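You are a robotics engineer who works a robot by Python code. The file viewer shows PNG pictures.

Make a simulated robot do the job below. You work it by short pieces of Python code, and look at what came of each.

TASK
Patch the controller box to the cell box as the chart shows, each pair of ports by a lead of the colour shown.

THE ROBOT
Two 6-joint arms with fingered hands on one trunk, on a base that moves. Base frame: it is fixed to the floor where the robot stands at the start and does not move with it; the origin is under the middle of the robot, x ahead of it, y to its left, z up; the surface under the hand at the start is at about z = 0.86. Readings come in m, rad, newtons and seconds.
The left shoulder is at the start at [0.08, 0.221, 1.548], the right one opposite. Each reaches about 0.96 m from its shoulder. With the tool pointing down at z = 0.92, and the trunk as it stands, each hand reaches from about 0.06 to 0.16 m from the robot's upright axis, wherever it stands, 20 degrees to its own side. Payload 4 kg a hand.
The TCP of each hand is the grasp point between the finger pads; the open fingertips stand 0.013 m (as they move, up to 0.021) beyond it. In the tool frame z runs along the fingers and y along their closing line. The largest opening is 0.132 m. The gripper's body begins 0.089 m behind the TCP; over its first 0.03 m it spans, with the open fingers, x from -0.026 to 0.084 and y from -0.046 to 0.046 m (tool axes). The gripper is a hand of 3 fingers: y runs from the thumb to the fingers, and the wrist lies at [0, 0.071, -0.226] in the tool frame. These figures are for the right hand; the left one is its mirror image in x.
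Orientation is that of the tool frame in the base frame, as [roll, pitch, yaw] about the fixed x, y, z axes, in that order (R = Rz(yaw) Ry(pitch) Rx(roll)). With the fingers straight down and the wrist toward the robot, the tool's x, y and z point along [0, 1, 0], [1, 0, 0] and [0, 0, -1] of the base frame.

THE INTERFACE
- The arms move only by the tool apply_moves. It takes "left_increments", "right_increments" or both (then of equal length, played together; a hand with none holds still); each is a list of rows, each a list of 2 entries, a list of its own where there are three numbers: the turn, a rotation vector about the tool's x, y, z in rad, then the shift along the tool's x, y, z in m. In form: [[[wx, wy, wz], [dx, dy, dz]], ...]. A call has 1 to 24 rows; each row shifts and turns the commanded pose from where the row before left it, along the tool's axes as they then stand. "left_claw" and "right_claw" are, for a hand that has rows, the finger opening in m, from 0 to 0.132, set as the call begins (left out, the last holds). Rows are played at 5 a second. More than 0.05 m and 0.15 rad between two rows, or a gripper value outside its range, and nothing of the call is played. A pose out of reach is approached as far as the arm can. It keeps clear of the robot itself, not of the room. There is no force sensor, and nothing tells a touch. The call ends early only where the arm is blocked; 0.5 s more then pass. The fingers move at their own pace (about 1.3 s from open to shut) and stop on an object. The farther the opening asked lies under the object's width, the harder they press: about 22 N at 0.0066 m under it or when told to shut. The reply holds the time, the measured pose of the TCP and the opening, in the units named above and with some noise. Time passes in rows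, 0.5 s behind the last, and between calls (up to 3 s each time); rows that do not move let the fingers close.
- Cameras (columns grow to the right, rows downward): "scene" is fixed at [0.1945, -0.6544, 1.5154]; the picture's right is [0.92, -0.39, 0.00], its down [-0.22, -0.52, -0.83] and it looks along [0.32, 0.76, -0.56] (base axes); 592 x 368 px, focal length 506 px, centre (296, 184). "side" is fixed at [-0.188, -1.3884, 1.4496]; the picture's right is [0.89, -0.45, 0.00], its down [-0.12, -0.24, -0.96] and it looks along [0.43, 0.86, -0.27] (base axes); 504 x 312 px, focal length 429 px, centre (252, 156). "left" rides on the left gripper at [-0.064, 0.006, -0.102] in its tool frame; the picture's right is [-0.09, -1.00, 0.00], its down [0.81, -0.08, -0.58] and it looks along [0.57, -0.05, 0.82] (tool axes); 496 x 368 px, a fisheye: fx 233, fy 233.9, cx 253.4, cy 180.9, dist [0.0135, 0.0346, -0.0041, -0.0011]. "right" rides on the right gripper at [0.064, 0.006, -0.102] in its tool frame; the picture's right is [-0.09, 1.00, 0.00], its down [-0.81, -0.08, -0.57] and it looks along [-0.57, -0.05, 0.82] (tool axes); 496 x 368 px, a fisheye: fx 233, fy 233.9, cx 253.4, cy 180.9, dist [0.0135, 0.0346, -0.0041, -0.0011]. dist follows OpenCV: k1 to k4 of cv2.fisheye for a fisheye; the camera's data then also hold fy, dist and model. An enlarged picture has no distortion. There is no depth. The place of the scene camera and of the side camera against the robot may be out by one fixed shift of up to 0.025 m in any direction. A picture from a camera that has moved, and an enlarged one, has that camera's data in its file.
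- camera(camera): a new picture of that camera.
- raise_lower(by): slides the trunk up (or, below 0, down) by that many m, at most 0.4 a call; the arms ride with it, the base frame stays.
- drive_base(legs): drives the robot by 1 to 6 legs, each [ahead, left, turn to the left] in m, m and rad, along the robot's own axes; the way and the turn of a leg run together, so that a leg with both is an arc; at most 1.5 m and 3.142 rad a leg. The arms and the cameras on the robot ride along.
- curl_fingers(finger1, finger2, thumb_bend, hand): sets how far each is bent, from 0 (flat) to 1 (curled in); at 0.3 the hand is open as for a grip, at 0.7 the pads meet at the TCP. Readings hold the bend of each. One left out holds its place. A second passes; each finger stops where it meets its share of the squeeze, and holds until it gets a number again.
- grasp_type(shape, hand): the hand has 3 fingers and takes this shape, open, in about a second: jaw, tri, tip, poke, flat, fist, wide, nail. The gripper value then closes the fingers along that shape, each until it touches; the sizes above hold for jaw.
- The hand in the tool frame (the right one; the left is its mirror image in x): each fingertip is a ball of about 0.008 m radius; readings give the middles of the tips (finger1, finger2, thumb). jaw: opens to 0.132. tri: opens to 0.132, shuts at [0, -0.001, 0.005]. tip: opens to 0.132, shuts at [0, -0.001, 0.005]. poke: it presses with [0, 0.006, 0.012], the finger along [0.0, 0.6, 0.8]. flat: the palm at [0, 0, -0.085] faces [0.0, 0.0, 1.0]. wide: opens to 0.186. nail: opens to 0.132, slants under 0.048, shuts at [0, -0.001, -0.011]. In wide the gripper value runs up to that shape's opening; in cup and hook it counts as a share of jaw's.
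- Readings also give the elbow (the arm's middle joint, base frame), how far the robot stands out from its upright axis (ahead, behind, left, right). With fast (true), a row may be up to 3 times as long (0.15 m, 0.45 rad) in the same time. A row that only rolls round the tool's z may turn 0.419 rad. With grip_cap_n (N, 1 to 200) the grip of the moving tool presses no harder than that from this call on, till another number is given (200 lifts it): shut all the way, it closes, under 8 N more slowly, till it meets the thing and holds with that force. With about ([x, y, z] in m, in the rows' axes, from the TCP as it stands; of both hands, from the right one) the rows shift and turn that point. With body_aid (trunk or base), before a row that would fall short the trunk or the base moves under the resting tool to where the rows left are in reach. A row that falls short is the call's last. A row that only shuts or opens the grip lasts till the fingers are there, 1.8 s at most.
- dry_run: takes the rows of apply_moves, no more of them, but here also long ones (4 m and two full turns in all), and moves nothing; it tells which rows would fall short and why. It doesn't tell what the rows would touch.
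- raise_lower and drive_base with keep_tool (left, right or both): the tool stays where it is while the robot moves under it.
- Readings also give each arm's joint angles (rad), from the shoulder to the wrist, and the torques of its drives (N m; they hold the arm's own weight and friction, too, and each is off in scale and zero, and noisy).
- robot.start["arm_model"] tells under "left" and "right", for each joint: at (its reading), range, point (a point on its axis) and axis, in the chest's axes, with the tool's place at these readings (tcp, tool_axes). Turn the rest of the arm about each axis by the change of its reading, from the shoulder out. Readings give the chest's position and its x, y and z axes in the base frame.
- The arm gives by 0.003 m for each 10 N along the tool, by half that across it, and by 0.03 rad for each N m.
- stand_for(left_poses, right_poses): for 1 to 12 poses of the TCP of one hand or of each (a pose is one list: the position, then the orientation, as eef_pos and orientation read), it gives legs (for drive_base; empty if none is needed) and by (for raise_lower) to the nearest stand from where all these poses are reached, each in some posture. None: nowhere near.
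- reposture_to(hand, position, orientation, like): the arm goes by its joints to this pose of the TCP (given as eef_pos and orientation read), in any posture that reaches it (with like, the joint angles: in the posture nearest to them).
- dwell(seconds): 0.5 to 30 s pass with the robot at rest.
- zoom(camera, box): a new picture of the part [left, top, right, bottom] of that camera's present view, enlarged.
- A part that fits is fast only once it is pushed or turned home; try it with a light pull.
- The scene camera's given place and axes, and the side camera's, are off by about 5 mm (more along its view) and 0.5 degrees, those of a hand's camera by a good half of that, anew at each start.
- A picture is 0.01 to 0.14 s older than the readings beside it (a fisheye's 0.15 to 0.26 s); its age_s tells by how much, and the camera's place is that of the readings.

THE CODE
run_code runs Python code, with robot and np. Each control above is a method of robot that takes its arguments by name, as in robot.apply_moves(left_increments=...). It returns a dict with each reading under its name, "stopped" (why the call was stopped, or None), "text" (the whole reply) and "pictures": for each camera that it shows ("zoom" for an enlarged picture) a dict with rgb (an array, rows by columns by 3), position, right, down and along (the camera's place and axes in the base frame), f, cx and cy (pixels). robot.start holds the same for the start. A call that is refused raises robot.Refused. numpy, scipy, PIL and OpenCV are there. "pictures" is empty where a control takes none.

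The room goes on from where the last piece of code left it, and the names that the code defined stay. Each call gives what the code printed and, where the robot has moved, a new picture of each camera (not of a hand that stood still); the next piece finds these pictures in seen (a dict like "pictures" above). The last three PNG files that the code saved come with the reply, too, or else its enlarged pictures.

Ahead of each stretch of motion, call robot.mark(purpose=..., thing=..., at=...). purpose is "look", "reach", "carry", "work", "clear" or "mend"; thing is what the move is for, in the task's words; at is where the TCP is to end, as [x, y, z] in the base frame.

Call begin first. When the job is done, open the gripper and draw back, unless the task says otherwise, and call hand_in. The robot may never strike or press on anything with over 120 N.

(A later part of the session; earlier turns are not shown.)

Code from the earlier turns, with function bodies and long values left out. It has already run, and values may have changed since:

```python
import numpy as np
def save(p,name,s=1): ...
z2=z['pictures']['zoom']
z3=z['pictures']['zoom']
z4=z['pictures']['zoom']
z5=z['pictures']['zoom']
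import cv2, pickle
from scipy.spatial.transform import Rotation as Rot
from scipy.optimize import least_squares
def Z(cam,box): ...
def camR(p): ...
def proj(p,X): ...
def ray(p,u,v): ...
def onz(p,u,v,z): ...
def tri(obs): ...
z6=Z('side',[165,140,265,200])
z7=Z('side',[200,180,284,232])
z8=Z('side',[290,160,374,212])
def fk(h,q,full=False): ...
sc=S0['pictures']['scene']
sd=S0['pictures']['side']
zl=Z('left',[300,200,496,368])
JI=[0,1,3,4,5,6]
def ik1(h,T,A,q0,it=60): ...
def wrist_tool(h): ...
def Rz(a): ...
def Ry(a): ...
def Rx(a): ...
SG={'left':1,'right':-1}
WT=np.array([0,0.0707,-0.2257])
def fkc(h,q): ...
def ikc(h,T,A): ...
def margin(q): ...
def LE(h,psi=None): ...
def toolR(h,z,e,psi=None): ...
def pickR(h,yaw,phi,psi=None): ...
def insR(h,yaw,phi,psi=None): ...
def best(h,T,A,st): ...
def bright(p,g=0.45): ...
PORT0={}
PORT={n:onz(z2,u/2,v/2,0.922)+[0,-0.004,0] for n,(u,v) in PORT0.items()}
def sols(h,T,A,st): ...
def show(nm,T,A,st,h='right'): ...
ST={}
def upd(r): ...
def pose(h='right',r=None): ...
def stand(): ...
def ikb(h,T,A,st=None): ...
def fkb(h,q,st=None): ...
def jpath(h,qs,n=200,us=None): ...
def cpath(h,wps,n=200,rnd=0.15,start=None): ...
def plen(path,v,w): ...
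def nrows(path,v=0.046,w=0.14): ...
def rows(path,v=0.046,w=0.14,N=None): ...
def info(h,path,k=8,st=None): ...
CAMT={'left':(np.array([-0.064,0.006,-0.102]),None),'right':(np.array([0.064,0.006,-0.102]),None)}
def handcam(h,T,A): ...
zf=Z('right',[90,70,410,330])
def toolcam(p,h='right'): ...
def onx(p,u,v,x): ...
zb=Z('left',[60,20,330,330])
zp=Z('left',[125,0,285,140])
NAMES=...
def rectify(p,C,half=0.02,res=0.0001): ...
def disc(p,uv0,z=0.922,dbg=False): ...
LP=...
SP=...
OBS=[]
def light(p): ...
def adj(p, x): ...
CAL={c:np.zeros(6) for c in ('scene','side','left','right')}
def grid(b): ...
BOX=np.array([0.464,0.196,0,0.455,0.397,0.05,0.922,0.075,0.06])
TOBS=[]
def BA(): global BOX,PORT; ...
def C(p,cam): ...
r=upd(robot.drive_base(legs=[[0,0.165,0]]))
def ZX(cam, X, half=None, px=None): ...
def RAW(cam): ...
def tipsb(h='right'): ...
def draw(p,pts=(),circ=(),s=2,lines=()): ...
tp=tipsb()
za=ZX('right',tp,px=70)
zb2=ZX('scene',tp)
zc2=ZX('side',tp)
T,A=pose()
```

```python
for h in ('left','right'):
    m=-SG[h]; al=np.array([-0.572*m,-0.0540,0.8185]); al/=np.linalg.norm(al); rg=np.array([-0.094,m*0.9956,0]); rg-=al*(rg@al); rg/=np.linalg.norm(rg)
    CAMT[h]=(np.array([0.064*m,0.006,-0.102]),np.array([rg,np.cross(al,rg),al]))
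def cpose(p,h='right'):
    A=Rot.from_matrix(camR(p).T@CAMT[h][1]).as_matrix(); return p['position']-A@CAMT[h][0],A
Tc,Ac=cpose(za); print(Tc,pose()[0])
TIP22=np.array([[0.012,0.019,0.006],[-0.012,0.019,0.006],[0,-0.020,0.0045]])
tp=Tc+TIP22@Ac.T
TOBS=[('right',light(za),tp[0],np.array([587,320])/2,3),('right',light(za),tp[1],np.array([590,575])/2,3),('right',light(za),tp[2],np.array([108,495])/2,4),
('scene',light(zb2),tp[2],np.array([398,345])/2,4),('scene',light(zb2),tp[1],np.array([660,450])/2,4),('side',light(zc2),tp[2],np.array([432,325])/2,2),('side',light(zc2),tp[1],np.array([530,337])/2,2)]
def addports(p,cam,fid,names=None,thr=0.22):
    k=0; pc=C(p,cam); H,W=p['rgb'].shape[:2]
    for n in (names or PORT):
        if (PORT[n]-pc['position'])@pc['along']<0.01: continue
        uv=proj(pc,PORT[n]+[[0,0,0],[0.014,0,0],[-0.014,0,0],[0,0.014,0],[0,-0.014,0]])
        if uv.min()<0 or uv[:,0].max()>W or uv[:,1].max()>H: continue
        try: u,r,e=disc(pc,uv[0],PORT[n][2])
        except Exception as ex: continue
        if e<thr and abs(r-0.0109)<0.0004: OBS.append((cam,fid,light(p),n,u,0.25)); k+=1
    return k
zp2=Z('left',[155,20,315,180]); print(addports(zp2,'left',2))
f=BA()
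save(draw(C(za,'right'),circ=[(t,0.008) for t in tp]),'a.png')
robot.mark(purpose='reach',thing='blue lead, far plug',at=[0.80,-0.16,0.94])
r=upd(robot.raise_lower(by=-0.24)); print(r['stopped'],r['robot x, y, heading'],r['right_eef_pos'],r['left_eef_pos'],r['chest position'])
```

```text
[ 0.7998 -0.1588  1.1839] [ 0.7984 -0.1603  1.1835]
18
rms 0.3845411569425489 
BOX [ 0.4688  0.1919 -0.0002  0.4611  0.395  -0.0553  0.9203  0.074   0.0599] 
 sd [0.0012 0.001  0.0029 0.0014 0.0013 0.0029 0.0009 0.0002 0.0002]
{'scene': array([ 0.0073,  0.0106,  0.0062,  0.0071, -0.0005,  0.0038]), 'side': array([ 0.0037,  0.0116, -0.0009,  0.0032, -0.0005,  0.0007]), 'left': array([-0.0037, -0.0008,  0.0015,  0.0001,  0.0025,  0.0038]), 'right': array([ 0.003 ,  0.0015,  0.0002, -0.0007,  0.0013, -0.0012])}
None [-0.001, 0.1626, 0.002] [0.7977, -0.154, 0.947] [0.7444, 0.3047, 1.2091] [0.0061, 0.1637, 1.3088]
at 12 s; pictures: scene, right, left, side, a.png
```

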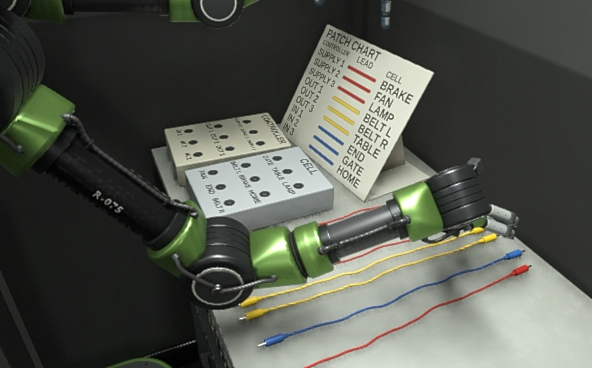

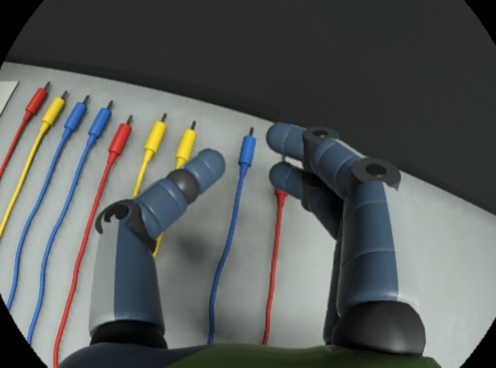

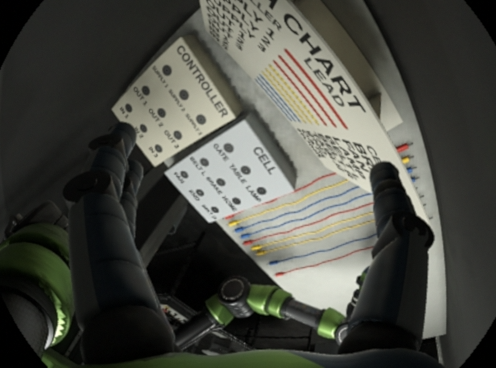

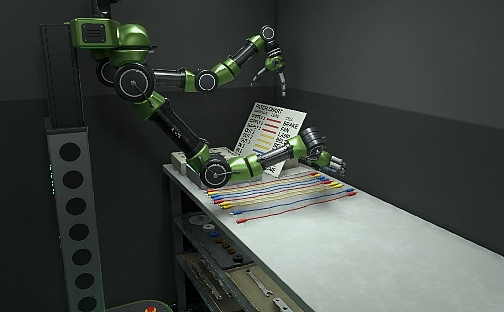

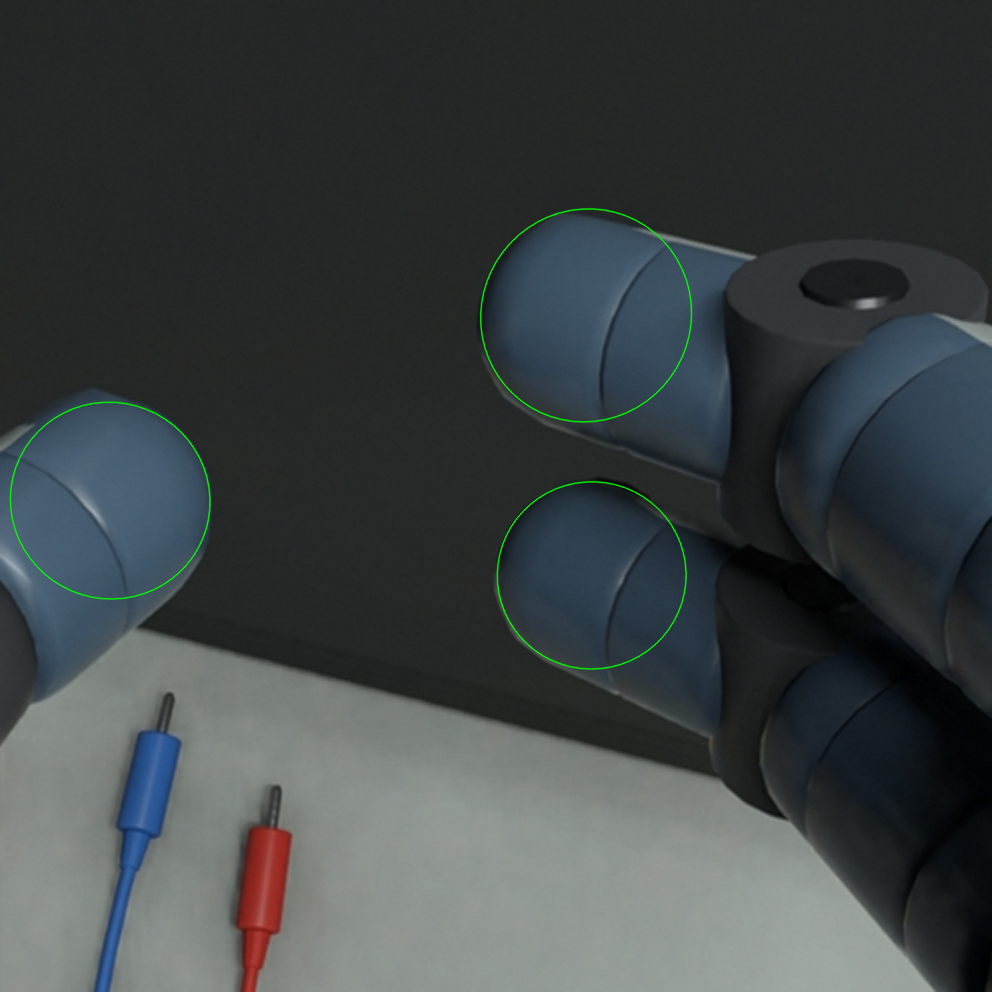

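```python
PL=dict(rb=0.007,lb=0.030,lp=0.014,rp=0.002)
def chroma(rgb,col):
    f=rgb.astype(np.float32); R,G,B=f[...,0],f[...,1],f[...,2]
    s={'blue':B-0.5*(R+G),'red':R-0.5*(G+B),'yellow':0.5*(R+G)-B}[col]
    if col=='red': s=np.minimum(s,R-G)
    if col=='yellow': s=np.minimum(R,G*1.2)-B
    return s
def frame(d):
    a=np.cross(d,[0.31,0.57,0.76]); a/=np.linalg.norm(a); return a,np.cross(d,a)
def silh(p,F,d,pl,n=14):
    # outline of the body (3D points + outward 3D hints), of the pin, kind: 0 side,1 front rim,2 rear rim,3 pin side,4 pin tip
    o=p['position']; v=o-F; vp=v-d*(v@d); D=np.linalg.norm(vp); a=vp/D; b=np.cross(d,a); P=[];Nn=[];K=[]
    def side(r,s0,s1,n,k):
        t=np.arccos(min(r/D,1))
        for sg in (1,-1):
            nn=a*np.cos(t)+sg*b*np.sin(t)
            for s in np.linspace(s0,s1,n): P.append(F+d*s+r*nn); Nn.append(d); K.append((k,nn))
        return t
    t=side(pl['rb'],-pl['lb']+0.0015,-0.0015,n,0)
    for s,k,out in ((0,1,1),(-pl['lb'],2,-1)):
        facing=((o-(F+d*s))@d)*out>0
        ths=np.linspace(t+0.25,2*np.pi-t-0.25,12) if facing else np.linspace(-t+0.25,t-0.25,12)
        for th in ths:
            nn=a*np.cos(th)+b*np.sin(th); P.append(F+d*(s-out*0.0002)+(pl['rb']-0.0002)*nn); Nn.append(np.cross(d,nn)); K.append((k,d*out))
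    side(pl['rp'],pl['lp']*0.5,pl['lp']-0.0025,4,3)
    c=F+d*(pl['lp']-pl['rp']); w=(c-o)/np.linalg.norm(c-o); e1=d-w*(d@w); e1/=np.linalg.norm(e1); e2=np.cross(w,e1)
    for th in np.linspace(-1.0,1.0,5):
        nn=e1*np.cos(th)+e2*np.sin(th); P.append(c+pl['rp']*nn); Nn.append(np.cross(w,nn)); K.append((4,nn))
    P=np.array(P); uv=proj(p,P); tg=proj(p,P+1e-4*np.array(Nn))-uv; nr=np.c_[-tg[:,1],tg[:,0]]; nr/=np.linalg.norm(nr,axis=1)[:,None]+1e-12
    ou=proj(p,P+1e-4*np.array([k[1] for k in K]))-uv; nr*=np.sign((nr*ou).sum(1))[:,None]
    return uv,nr,np.array([k[0] for k in K])
def edges(img,uv,nr,W,sign):
    s=np.arange(-W,W+0.01,0.5); pts=(uv[:,None,:]+s[None,:,None]*nr[:,None,:]-0.5).astype(np.float32)
    g=np.stack([cv2.remap(img[...,c].copy(),pts[...,0],pts[...,1],cv2.INTER_LINEAR,borderMode=cv2.BORDER_REPLICATE) for c in range(img.shape[2])],-1)
    dg=np.gradient(g,axis=1); dg=-dg[...,0] if sign else np.linalg.norm(dg,axis=2)
    sc_=dg*np.exp(-0.5*(s/(0.9*W))**2); k=sc_.argmax(1); off=np.zeros(len(uv)); st=np.zeros(len(uv))
    for i in range(len(uv)):
        w=np.clip(dg[i]-0.5*dg[i,k[i]],0,None); w[np.abs(np.arange(len(s))-k[i])>5]=0; off[i]=(w@s)/max(w.sum(),1e-9); st[i]=dg[i,k[i]]
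    H,Wd=img.shape[:2]; st[(uv[:,0]<3)|(uv[:,1]<3)|(uv[:,0]>Wd-3)|(uv[:,1]>H-3)]=0
    return off,st
def dirv(az,el): return np.array([np.cos(el)*np.cos(az),np.cos(el)*np.sin(az),np.sin(el)])
def fitplug(pics,col,F,d,prior=None,free=(),Ws=(0.003,0.002,0.001,0.0006,0.0006),occ=None,pin=True):
    pl=dict(PL); F=np.array(F,float); d=np.array(d,float); d/=np.linalg.norm(d)
    ch=[cv2.GaussianBlur(chroma(p['rgb'],col),(0,0),0.8)[...,None] for p in pics]; rg=[cv2.GaussianBlur(p['rgb'].astype(np.float32),(0,0),0.8) for p in pics]
    for W in Ws:
        tg=[]
        for p,c,g in zip(pics,ch,rg):
            uv,nr,K=silh(p,F,d,pl); mm=np.linalg.norm(proj(p,F+p['right']*0.001)-proj(p,F)); Wp=max(3,W*1e3*mm)
            o1,s1=edges(c,uv,nr,Wp,True); o2,s2=edges(g,uv,nr,min(Wp,max(3,1.2*mm)),False)
            ok=np.where(K<3,s1>0.3*np.percentile(s1[K<3],75),(s2>3)&(W<0.0015)&pin)
            if occ is not None:
                for X,r in occ:
                    dd=X-p['position']; rs=np.array([ray(p,*q) for q in uv]); ok&=np.linalg.norm(np.cross(rs,dd),axis=1)>r
            tg.append((uv+np.where(K<3,o1,o2)[:,None]*nr,nr,ok,mm,K))
        a,b=frame(d)
        def un(x):
            dd=d+x[3]*a/0.03+x[4]*b/0.03; q=dict(pl)
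            for i,k in enumerate(free): q[k]=pl[k]+x[5+i]
            return F+x[:3],dd/np.linalg.norm(dd),q
        def res(x):
            f_,d_,q=un(x); r=[]
            for p,(t,nr,ok,mm,K) in zip(pics,tg):
                uv,_,_=silh(p,f_,d_,q); r.append((((uv-t)*nr).sum(1)/max(0.6,W*1e3*mm*0.12))[ok])
            if prior: r.append(np.array(prior(f_,d_)))
            r.append(x/0.02)
            return np.concatenate(r)
        f=least_squares(res,np.zeros(5+len(free)),x_scale=1e-3,loss='cauchy',f_scale=1.5,diff_step=None,max_nfev=12)
        F,d,pl=un(f.x)
    return dict(F=F,d=d,pl=pl,tip=F+d*pl['lp'],inl=int((np.abs(f.fun)<1.5).sum()),n=len(f.fun),tg=tg)
def drawplug(p,fit,s=2,pts=(),circ=()):
    im=draw(p,pts,circ,s); uv,_,K=silh(p,fit['F'],fit['d'],fit['pl'])
    for u,v in uv*s: cv2.circle(im,(int(u*16-8),int(v*16-8)),24,(0,255,0),-1,cv2.LINE_AA,4)
    return im
X8=np.array([0.853,-0.162,0.867])
pr=ZX('right',X8,px=45); ps=ZX('scene',X8); pd=ZX('side',X8)
pics=[C(pr,'right'),C(ps,'scene'),C(pd,'side')]
for i,p in enumerate(pics):
    ft=fitplug([p],'blue',[0.867,-0.162,0.867],[1,0,0],prior=lambda F,d:[(F[2]-0.867)/1e-5,d[2]/1e-3],free=('rb','lb','lp'),Ws=(0.005,0.004,0.003,0.002,0.001,0.0006,0.0006))
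    print(ft['F'],ft['d'],ft['pl'],ft['inl'],ft['n']); save(drawplug(p,ft),'abc'[i]+'.png')
print(cpose(pr)[0],pose()[0])
```

```text
[ 0.8649 -0.1624  0.867 ] [ 0.9999  0.0159 -0.    ] {'rb': np.float64(0.005969448572659796), 'lb': np.float64(0.028044108909750745), 'lp': np.float64(0.013020398987744562), 'rp': 0.002} 60 70
[ 0.8657 -0.1652  0.867 ] [ 0.9999  0.0115 -0.    ] {'rb': np.float64(0.006033249869204399), 'lb': np.float64(0.028148812209785483), 'lp': np.float64(0.012994598350139474), 'rp': 0.002} 59 66
[ 0.8605 -0.1689  0.867 ] [ 0.9876  0.1567 -0.    ] {'rb': np.float64(0.008247017840269662), 'lb': np.float64(0.028020300099327978), 'lp': np.float64(0.017573385780357116), 'rp': 0.002} 50 66
[ 0.7994 -0.1534  0.9454] [ 0.7977 -0.154   0.947 ]
at 12 s; pictures: a.png, b.png, c.png
```

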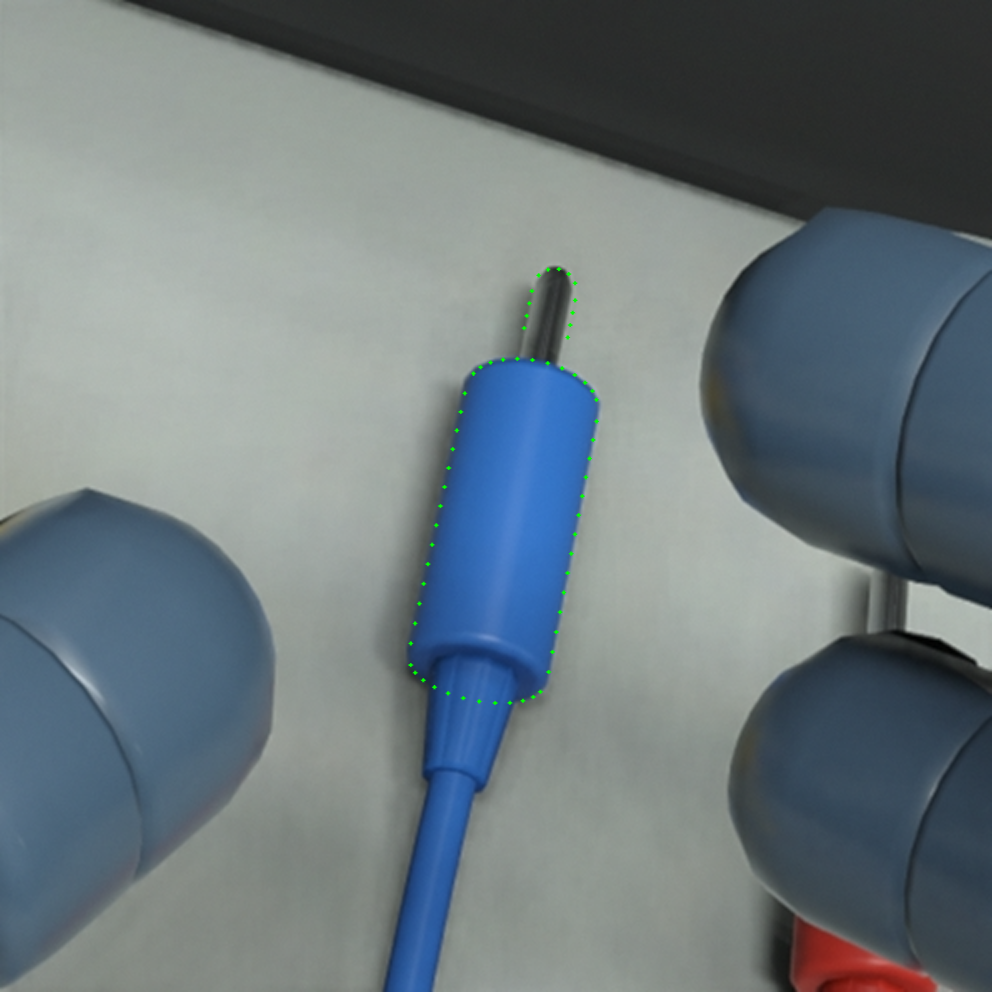

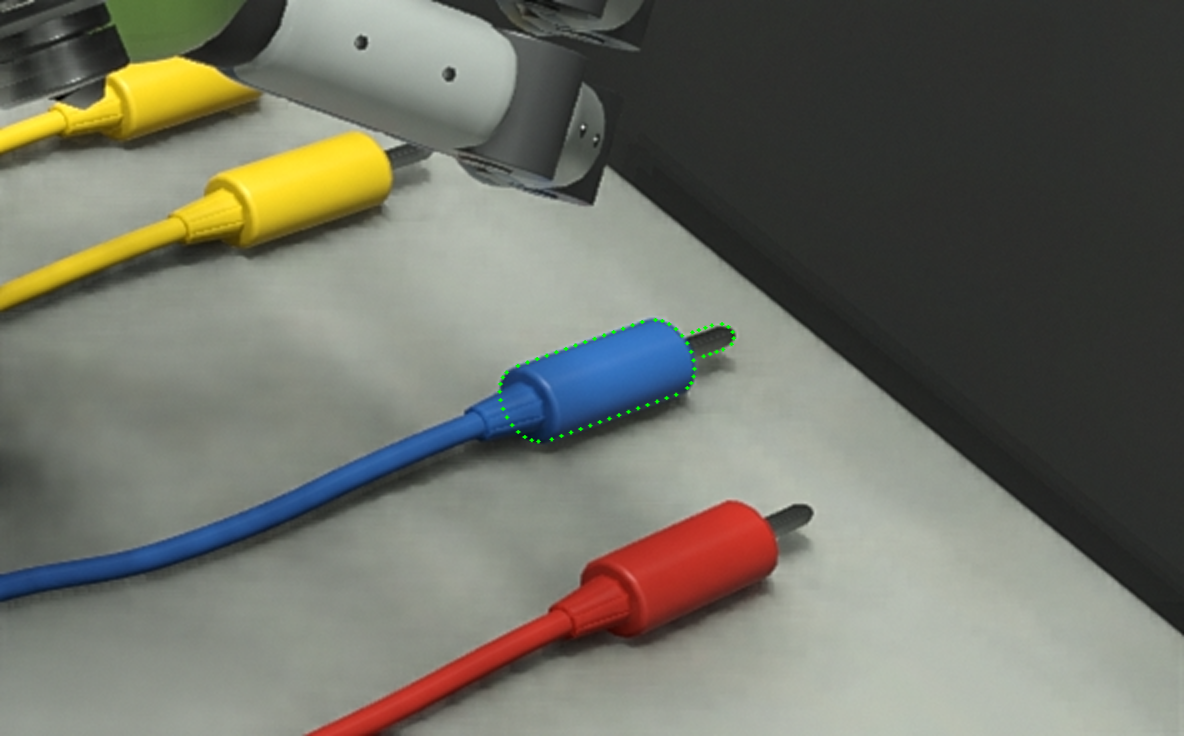

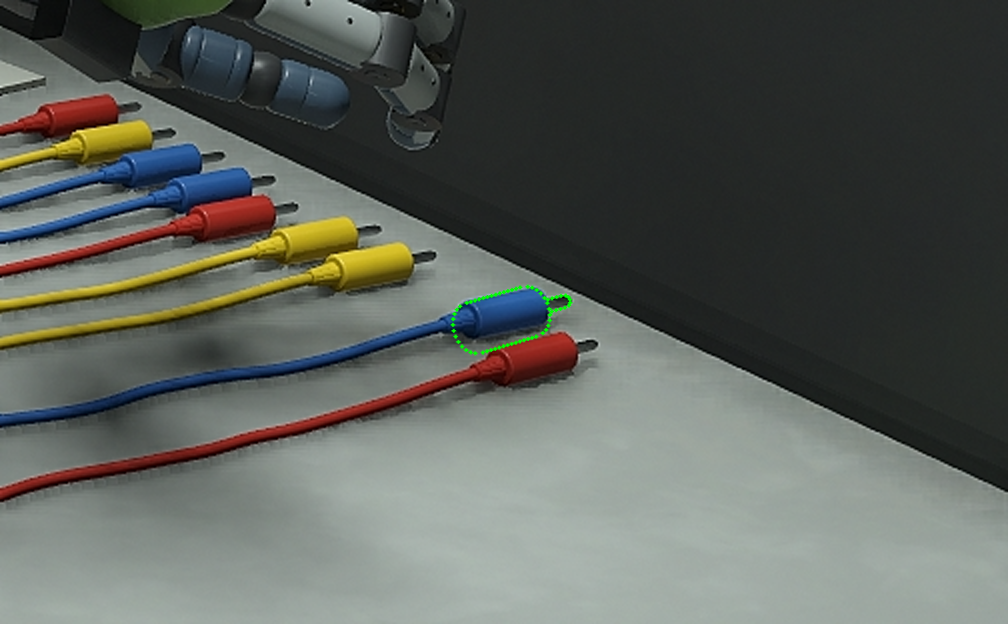

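```python
PL=dict(rb=0.006,lb=0.028,lp=0.013,rp=0.00175)
def tcam(p,h='right'): return C(toolcam(p,h),h)
zt=tcam(zf)
print('thumb tip',onx(zt,409/2,387/2,0),'dip',onx(zt,344/2,436/2,0),'pip',onx(zt,160/2,512/2,0.012))
print('f1 tip',onx(zt,580/2,326/2,0.012),'dip',onx(zt,668/2,314/2,0.021),'pip',onx(zt,815/2,398/2,0.023))
print('dip radius',np.linalg.norm(onx(zt,625/2,320/2,0.021)-onx(zt,716/2,314/2,0.021))/2,'pip r',np.linalg.norm(onx(zt,746/2,400/2,0.023)-onx(zt,894/2,405/2,0.023))/2)
# side view of the fingers as a check
pdc=C(pd,'side'); Tc,Ac=cpose(pr)
for nm,uv,x in (('tdip',(262,80),0),('tpip',(156,77),-0.012),('tip',(322,99),0),('f2pip',(380,73),-0.023)):
    dd=Ac.T@ray(pdc,uv[0]/2,uv[1]/2); o=Ac.T@(pdc['position']-Tc); print(nm,o+dd*(x-o[0])/dd[0])
FAR={}
for k,(col,x,y) in enumerate([('red',0.842,0.072),('yellow',0.842,0.043),('blue',0.845,0.013),('blue',0.848,-0.016),('red',0.845,-0.046),('yellow',0.853,-0.077),('yellow',0.853,-0.107),('blue',0.865,-0.1624),('red',0.846,-0.198)]):
    pp=C(ZX('right',[x-0.014,y,0.866],px=42),'right')
    ft=fitplug([pp],col,[x,y,0.866],[1,0,0],prior=lambda F,d:[(F[2]-0.866)/1e-5,d[2]/1e-3],Ws=(0.006,0.005,0.004,0.003,0.002,0.001,0.0006))
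    FAR[k+1]=ft; print(k+1,col,ft['F'],ft['d'],ft['inl'],ft['n'])
ft=fitplug([pics[0]],'blue',FAR[8]['F'],[1,0,0],prior=lambda F,d:[d[2]/1e-3]); print('free z',ft['F'])
```

```text
thumb tip [ 0.    -0.021  0.005] dip [-0.     -0.032  -0.0132] pip [ 0.012  -0.0477 -0.0464]
f1 tip [0.012  0.0197 0.0049] dip [ 0.021   0.0339 -0.0124] pip [ 0.023   0.0442 -0.0457]
dip radius 0.008015901320877676 pip r 0.008431670225344535
tdip [ 0.     -0.028  -0.0159]
tpip [-0.012  -0.0422 -0.0474]
tip [ 0.     -0.0172  0.0011]
f2pip [-0.023   0.0547 -0.0503]
1 red [0.8448 0.0687 0.866 ] [ 0.9689 -0.2475  0.    ] 19 27
2 yellow [0.8441 0.0377 0.866 ] [ 0.98   -0.1989  0.    ] 29 40
3 blue [0.8532 0.0094 0.866 ] [ 1.     -0.0013 -0.    ] 65 66
4 blue [ 0.8534 -0.0198  0.866 ] [ 1.     -0.0007  0.0001] 57 59
5 red [ 0.8428 -0.0473  0.866 ] [1.     0.0044 0.    ] 64 66
6 yellow [ 0.8538 -0.0785  0.866 ] [1.     0.0005 0.0001] 45 66
7 yellow [ 0.854  -0.1079  0.866 ] [ 1.     -0.0018  0.0001] 44 67
8 blue [ 0.8655 -0.1625  0.866 ] [0.9998 0.0198 0.0002] 59 67
9 red [ 0.8502 -0.2009  0.866 ] [ 0.9921 -0.1254  0.0001] 16 39
free z [ 0.865  -0.1624  0.8667]
at 12 s; pictures: 056_zoom.png, 058_zoom.png, 060_zoom.png
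```

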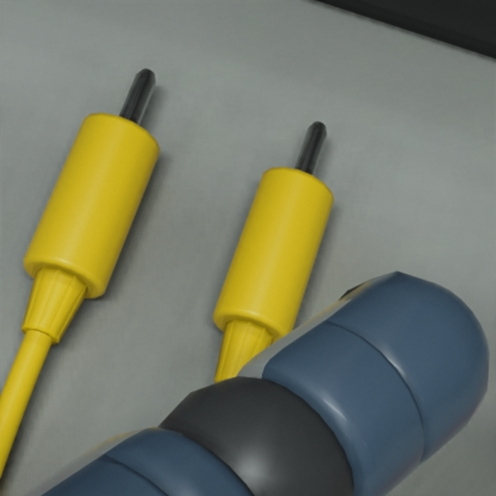

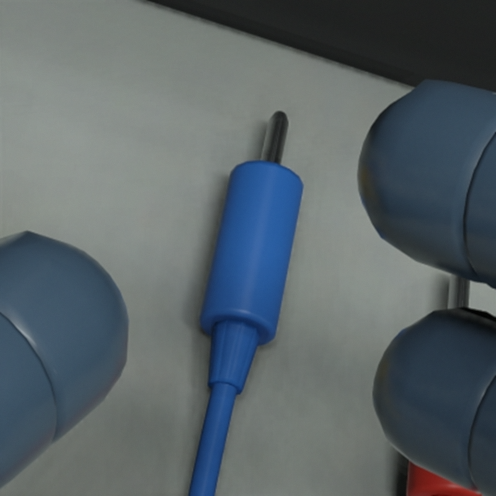

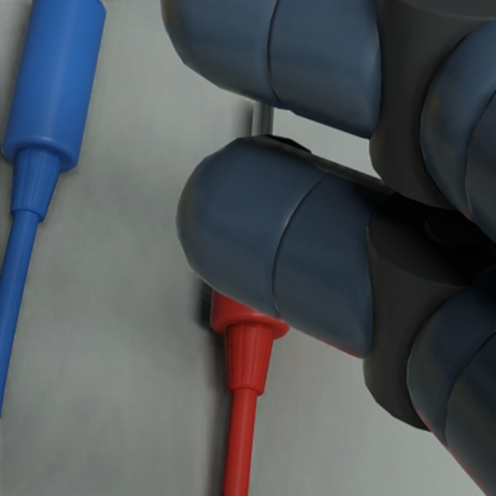

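```python
A_T=np.array([-0.012,0.0126,0.0054]); T_T=np.array([0,-0.0132,0.0042]); MT=(A_T+T_T)/2
LT=(A_T-T_T)/np.linalg.norm(A_T-T_T); ZT=np.array([0,0,1.])-LT*LT[2]; ZT/=np.linalg.norm(ZT); ET=np.cross(LT,ZT)
def toolR(h,z,e,psi=None): return np.c_[z,e,np.cross(z,e)]@np.c_[ZT,ET,np.cross(ZT,ET)].T
def caps(w):
    d=(w-0.022)/2; out=[]
    th=np.array([[0,-0.020-d,0.0045+0.1*d],[0,-0.031-0.8*d,-0.014+0.1*d],[0,-0.046-0.3*d,-0.046],[0,-0.033,-0.09]])
    out+=[('T%d'%i,th[i],th[i+1],r) for i,r in enumerate((0.0085,0.0098,0.0115))]
    for nm,x in (('A',-0.012),('B',0.012)):
        f=np.array([[x,0.019+d,0.006+0.1*d],[x,0.034+0.8*d,-0.012+0.1*d],[x,0.046+0.3*d,-0.046],[x,0.030,-0.09]])
        out+=[(nm+str(i),f[i],f[i+1],r) for i,r in enumerate((0.008,0.009,0.0105))]
    out+=[('ball',np.array([0,0.0,-0.125]),np.array([0,0.001,-0.126]),0.043),('cam',np.array([0.068,0.006,-0.108]),np.array([0.074,0.006,-0.116]),0.018),('flange',np.array([0,0.02,-0.165]),WT,0.036),('wrist',WT,WT+1e-4,0.058)]
    return out
def spheres(T,A,w,n=7):
    P=[];R=[];N=[]
    for nm,a,b,r in caps(w):
        for s in np.linspace(0,1,n): P.append(T+A@(a+s*(b-a))); R.append(r); N.append(nm)
    return np.array(P),np.array(R),np.array(N)
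def dplug(P,F,d):
    s=(P-F)@d; rad=np.linalg.norm(P-F-np.outer(s,d),axis=1)
    def cyl(s0,s1,r):
        a=np.maximum(s0-s,s-s1); b=rad-r; return np.where((a<0)&(b<0),np.maximum(a,b),np.hypot(np.maximum(a,0),np.maximum(b,0)))
    return np.minimum(np.minimum(cyl(-0.028,0,0.006),cyl(-0.039,-0.028,0.0033)),cyl(0,0.013,0.00175))
def clear(T,A,w,plugs):
    P,R,N=spheres(T,A,w); o={}
    for k,(F,d) in plugs.items():
        c=dplug(P,np.array(F),np.array(d))-R; i=c.argmin()
        if c[i]<0.006: o[k]=(str(N[i]),round(float(c[i])*1e3,1))
    c=P[:,2]-R-0.86; i=c.argmin(); o['table']=(str(N[i]),round(float(c[i])*1e3,1)); return o
phi=np.radians(33)
FAR[9]['F']=np.array([0.8465,-0.1965,0.866]); FAR[9]['d']=np.array([1.,0,0])
def grasp_pose(F,d,back=0.0205,side=0,up=0.0,ph=None,dyaw=0):
    yaw=np.arctan2(d[1],d[0]); dh=np.array([np.cos(yaw),np.sin(yaw),0]); A=pickR('right',yaw+dyaw,phi if ph is None else ph)
    M=np.array(F)-back*dh+side*np.array([-dh[1],dh[0],0]); M[2]=0.868+up
    return M-A@MT,A
for side in (0,0.002,0.004):
    Tg,Ag=grasp_pose(FAR[8]['F'],FAR[8]['d'],side=side); print(side,clear(Tg,Ag,0.017,{k:(FAR[k]['F'],FAR[k]['d']) for k in (7,8,9)}))
def now(h='right'):
    return cpose(robot.camera(camera=h)['pictures'][h],h)
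LOG=[]
def play(path,claw=None,cap=None,v=0.046,w=0.14,N=None,h='right',hold=0,check=False):
    rw=rows(path,v,w,N)+[[[0,0,0],[0,0,0]]]*hold
    chunks=[rw] if len(rw)<=24 else [rw[:len(rw)//2],rw[len(rw)//2:]]
    for c in chunks:
        if check:
            d=robot.dry_run(**{h+'_increments':c}); assert 'every row is in reach' in d['text'],d['text']
        kw={h+'_increments':c}
        if claw is not None: kw[h+'_claw']=claw
        if cap is not None: kw['grip_cap_n']=cap
        r=upd(robot.apply_moves(**kw)); LOG.append(r)
        if r['stopped']: print('STOPPED',r['stopped']); break
    return r
def err(T,A,h='right'):
    t,a=now(h); print('err mm',((t-T)*1e3).round(2),'deg',np.degrees(Rot.from_matrix(a@A.T).as_rotvec()).round(2),'read-cam',((pose(h)[0]-t)*1e3).round(1),'w',ST[h+'_gripper_width'],'q',np.array(ST[h+'_joint angles'])[JI],'chest',ST['chest position'])
Tg,Ag=grasp_pose(FAR[8]['F'],FAR[8]['d'],side=0.001)
Tp=Tg+[0,0,0.016]
robot.mark(purpose='reach',thing='blue lead, far plug',at=Tg.tolist())
p=cpath('right',[(Tg+[-0.004,0,0.035],Ag),(Tp,Ag)],start=now()); info('right',p,3)
r=play(p,claw=0.017,v=0.025,check=True); err(Tp,Ag); print(r['right_fingertips'])
```

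```text
0 {8: ('T0', 3.6), 9: ('A0', 0.2), 'table': ('T0', -2.1)}
0.002 {8: ('A0', 2.1), 9: ('A0', 1.7), 'table': ('T0', -2.1)}
0.004 {8: ('A0', 0.2), 9: ('A0', 3.1), 'table': ('T0', -2.1)}
[ 0.799 -0.153  0.945] z [ 0.83  0.01 -0.56] ([0.29, 0.58, 1.33, 0.79, -1.51, 0.65], 0.5, [0.31, -0.12, 1.02], [0.63, -0.22, 1.1])
[ 0.827 -0.157  0.922] z [ 0.84 -0.02 -0.55] ([0.28, 0.64, 1.16, 0.77, -1.4, 0.57], 0.6, [0.32, -0.13, 1.03], [0.65, -0.22, 1.07])
[ 0.844 -0.159  0.891] z [ 0.84 -0.03 -0.54] ([0.27, 0.69, 0.99, 0.78, -1.3, 0.48], 0.64, [0.34, -0.13, 1.04], [0.67, -0.22, 1.04])
err mm [ 1.74 -0.56  0.89] deg [ 0.04  0.18 -0.32] read-cam [-2.5 -0.6 -0.6] w 0.0165 q [ 0.269  0.674  1.023  0.771 -1.311  0.497] chest [0.0059, 0.1638, 1.3087]
[[0.0119, 0.0174, 0.0048], [-0.0119, 0.0177, 0.0047], [0.0004, -0.0172, 0.0039]]
at 14 s; pictures: scene, right, side
```

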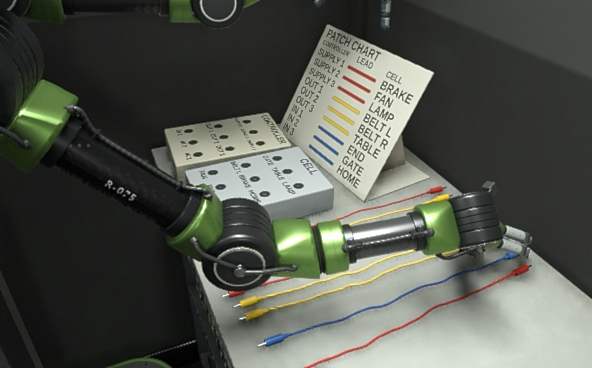

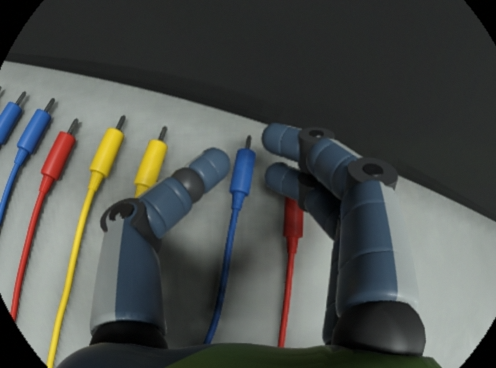

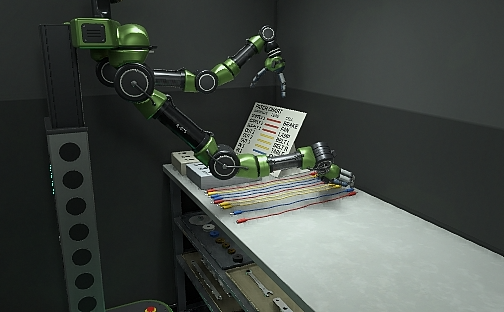

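```python
flat=lambda F,d:[(F[2]-0.866)/1e-5,d[2]/1e-3]
pr2=ZX('right',FAR[8]['F']-[0.016,0,0],px=55); prc=C(pr2,'right')
ft=fitplug([prc],'blue',FAR[8]['F'],[1,0,0],prior=flat); print(ft['F'],ft['d'],ft['inl'],ft['n'])
ft2=fitplug([prc],'blue',FAR[8]['F'],[1,0,0],prior=lambda F,d:[d[2]/1e-3]); print('free z',ft2['F'])
Tc,Ac=cpose(pr2); tp=Tc+np.array([[0.012,0.0165,0.0056],[-0.012,0.0165,0.0056],[0,-0.0172,0.0043]])@Ac.T; print(tp)
save(drawplug(prc,ft,circ=[(t,0.008) for t in tp]),'a.png')
pd=C(ZX('side',tp),'side'); save(drawplug(pd,ft,circ=[(t,0.008) for t in tp]),'b.png')
ps=C(ZX('scene',tp),'scene'); save(drawplug(ps,ft,circ=[(t,0.008) for t in tp]),'c.png')
```

```text
[ 0.8679 -0.1631  0.866 ] [0.9997 0.025  0.0001] 36 64
free z [ 0.8658 -0.1625  0.8697]
[[ 0.86   -0.1699  0.9042]
 [ 0.8479 -0.1802  0.8862]
 [ 0.8457 -0.1446  0.8833]]
at 14 s; pictures: a.png, b.png, c.png
```

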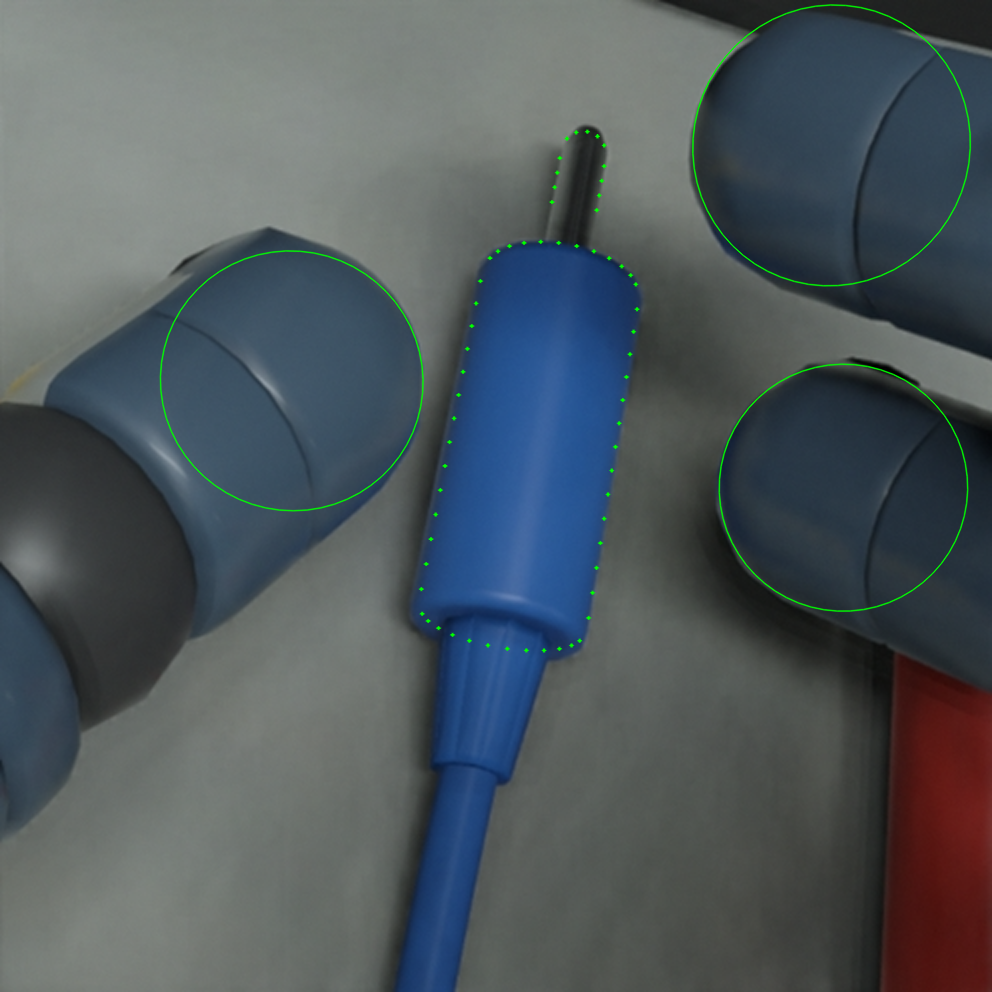

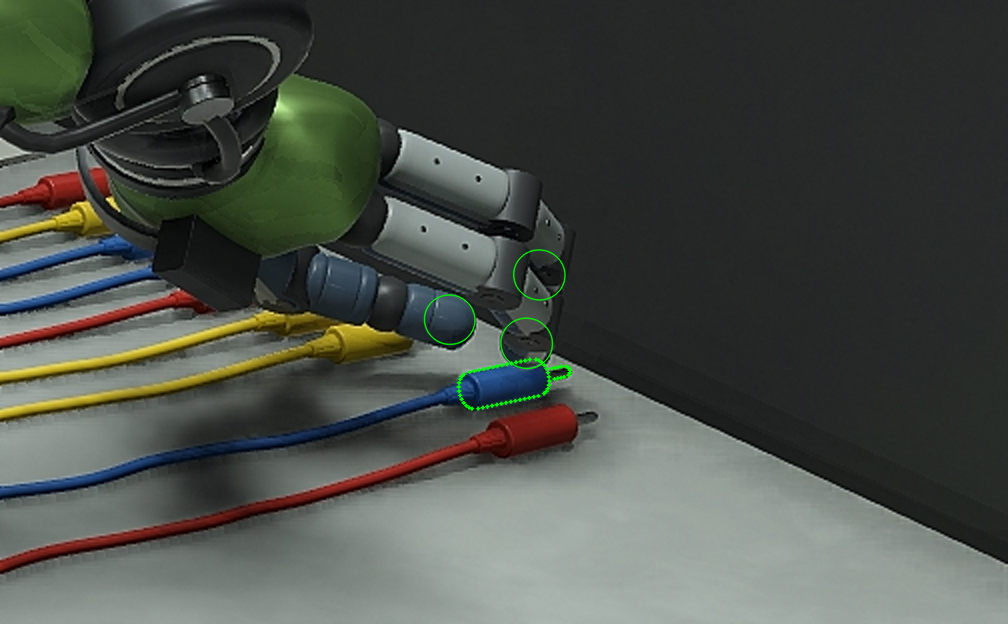

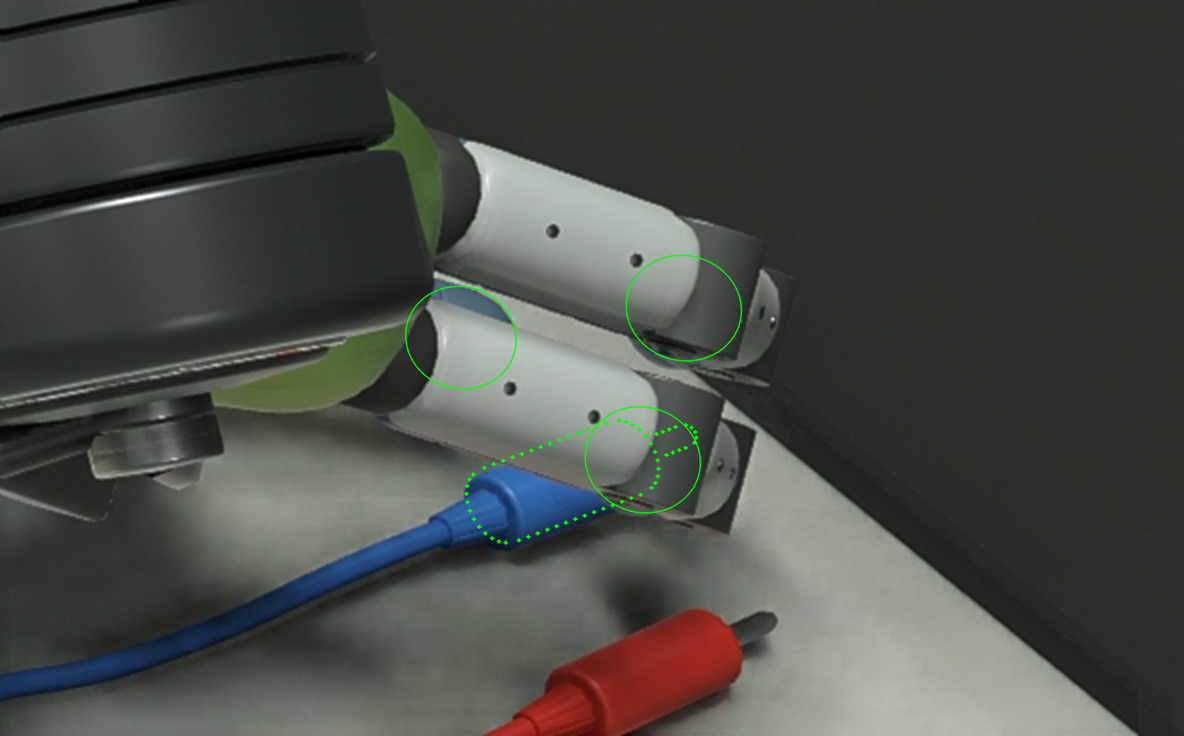

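```python
F8=np.array([0.8662,-0.1627,0.866]); d8=np.array([0.9998,0.02,0])
Tg,Ag=grasp_pose(F8,d8,side=0.0005)
p=cpath('right',[(Tg,Ag)],start=now()); r=play(p,v=0.007); err(Tg,Ag); print(r['right_fingertips'],r['right_joint torques'])
def stay(n=1,claw=None,cap=None):
    kw={'right_increments':[[[0,0,0],[0,0,0]]]*n}
    if claw is not None: kw['right_claw']=claw
    if cap is not None: kw['grip_cap_n']=cap
    r=upd(robot.apply_moves(**kw)); LOG.append(r); return r
pa=C(ZX('right',F8-[0.016,0,0],px=55),'right'); save(pa,'a.png',2)
r=stay(1,claw=0.0); print(r['right_gripper_width'],r['right_fingertips'],r['right_bend'],r['right_joint torques']); err(Tg,Ag)
pb=C(ZX('right',F8-[0.016,0,0],px=55),'right'); save(pb,'b.png',2)
pd=C(ZX('side',F8),'side'); save(pd,'c.png',2)
```

```text
err mm [-0.29  0.72  1.4 ] deg [ 0.12 -0.52  0.35] read-cam [-0.5 -0.6  2. ] w 0.0177 q [ 0.274  0.672  0.976  0.791 -1.279  0.445] chest [0.0034, 0.1635, 1.309]
[[0.0119, 0.0174, 0.0048], [-0.0119, 0.0177, 0.0047], [0.0005, -0.0159, 0.0028]] [2.78, 16.31, -1.13, 5.0, -0.31, 0.25, 0.35]
0.0033 [[0.0121, -0.0001, 0.0019], [-0.0128, 0.0117, 0.0065], [-0.0001, -0.0054, 0.0008]] [0.74, 0.68, 0.75] [1.31, 17.58, -1.34, 6.89, 0.21, 0.13, 0.25]
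err mm [-2.31 -0.84 -0.18] deg [-0.21 -0.39  0.19] read-cam [-0.  -0.5  0.2] w 0.0033 q [ 0.274  0.672  0.976  0.785 -1.278  0.445] chest [0.0059, 0.1641, 1.308]
at 16 s; pictures: scene, right, side, a.png, b.png, c.png
```

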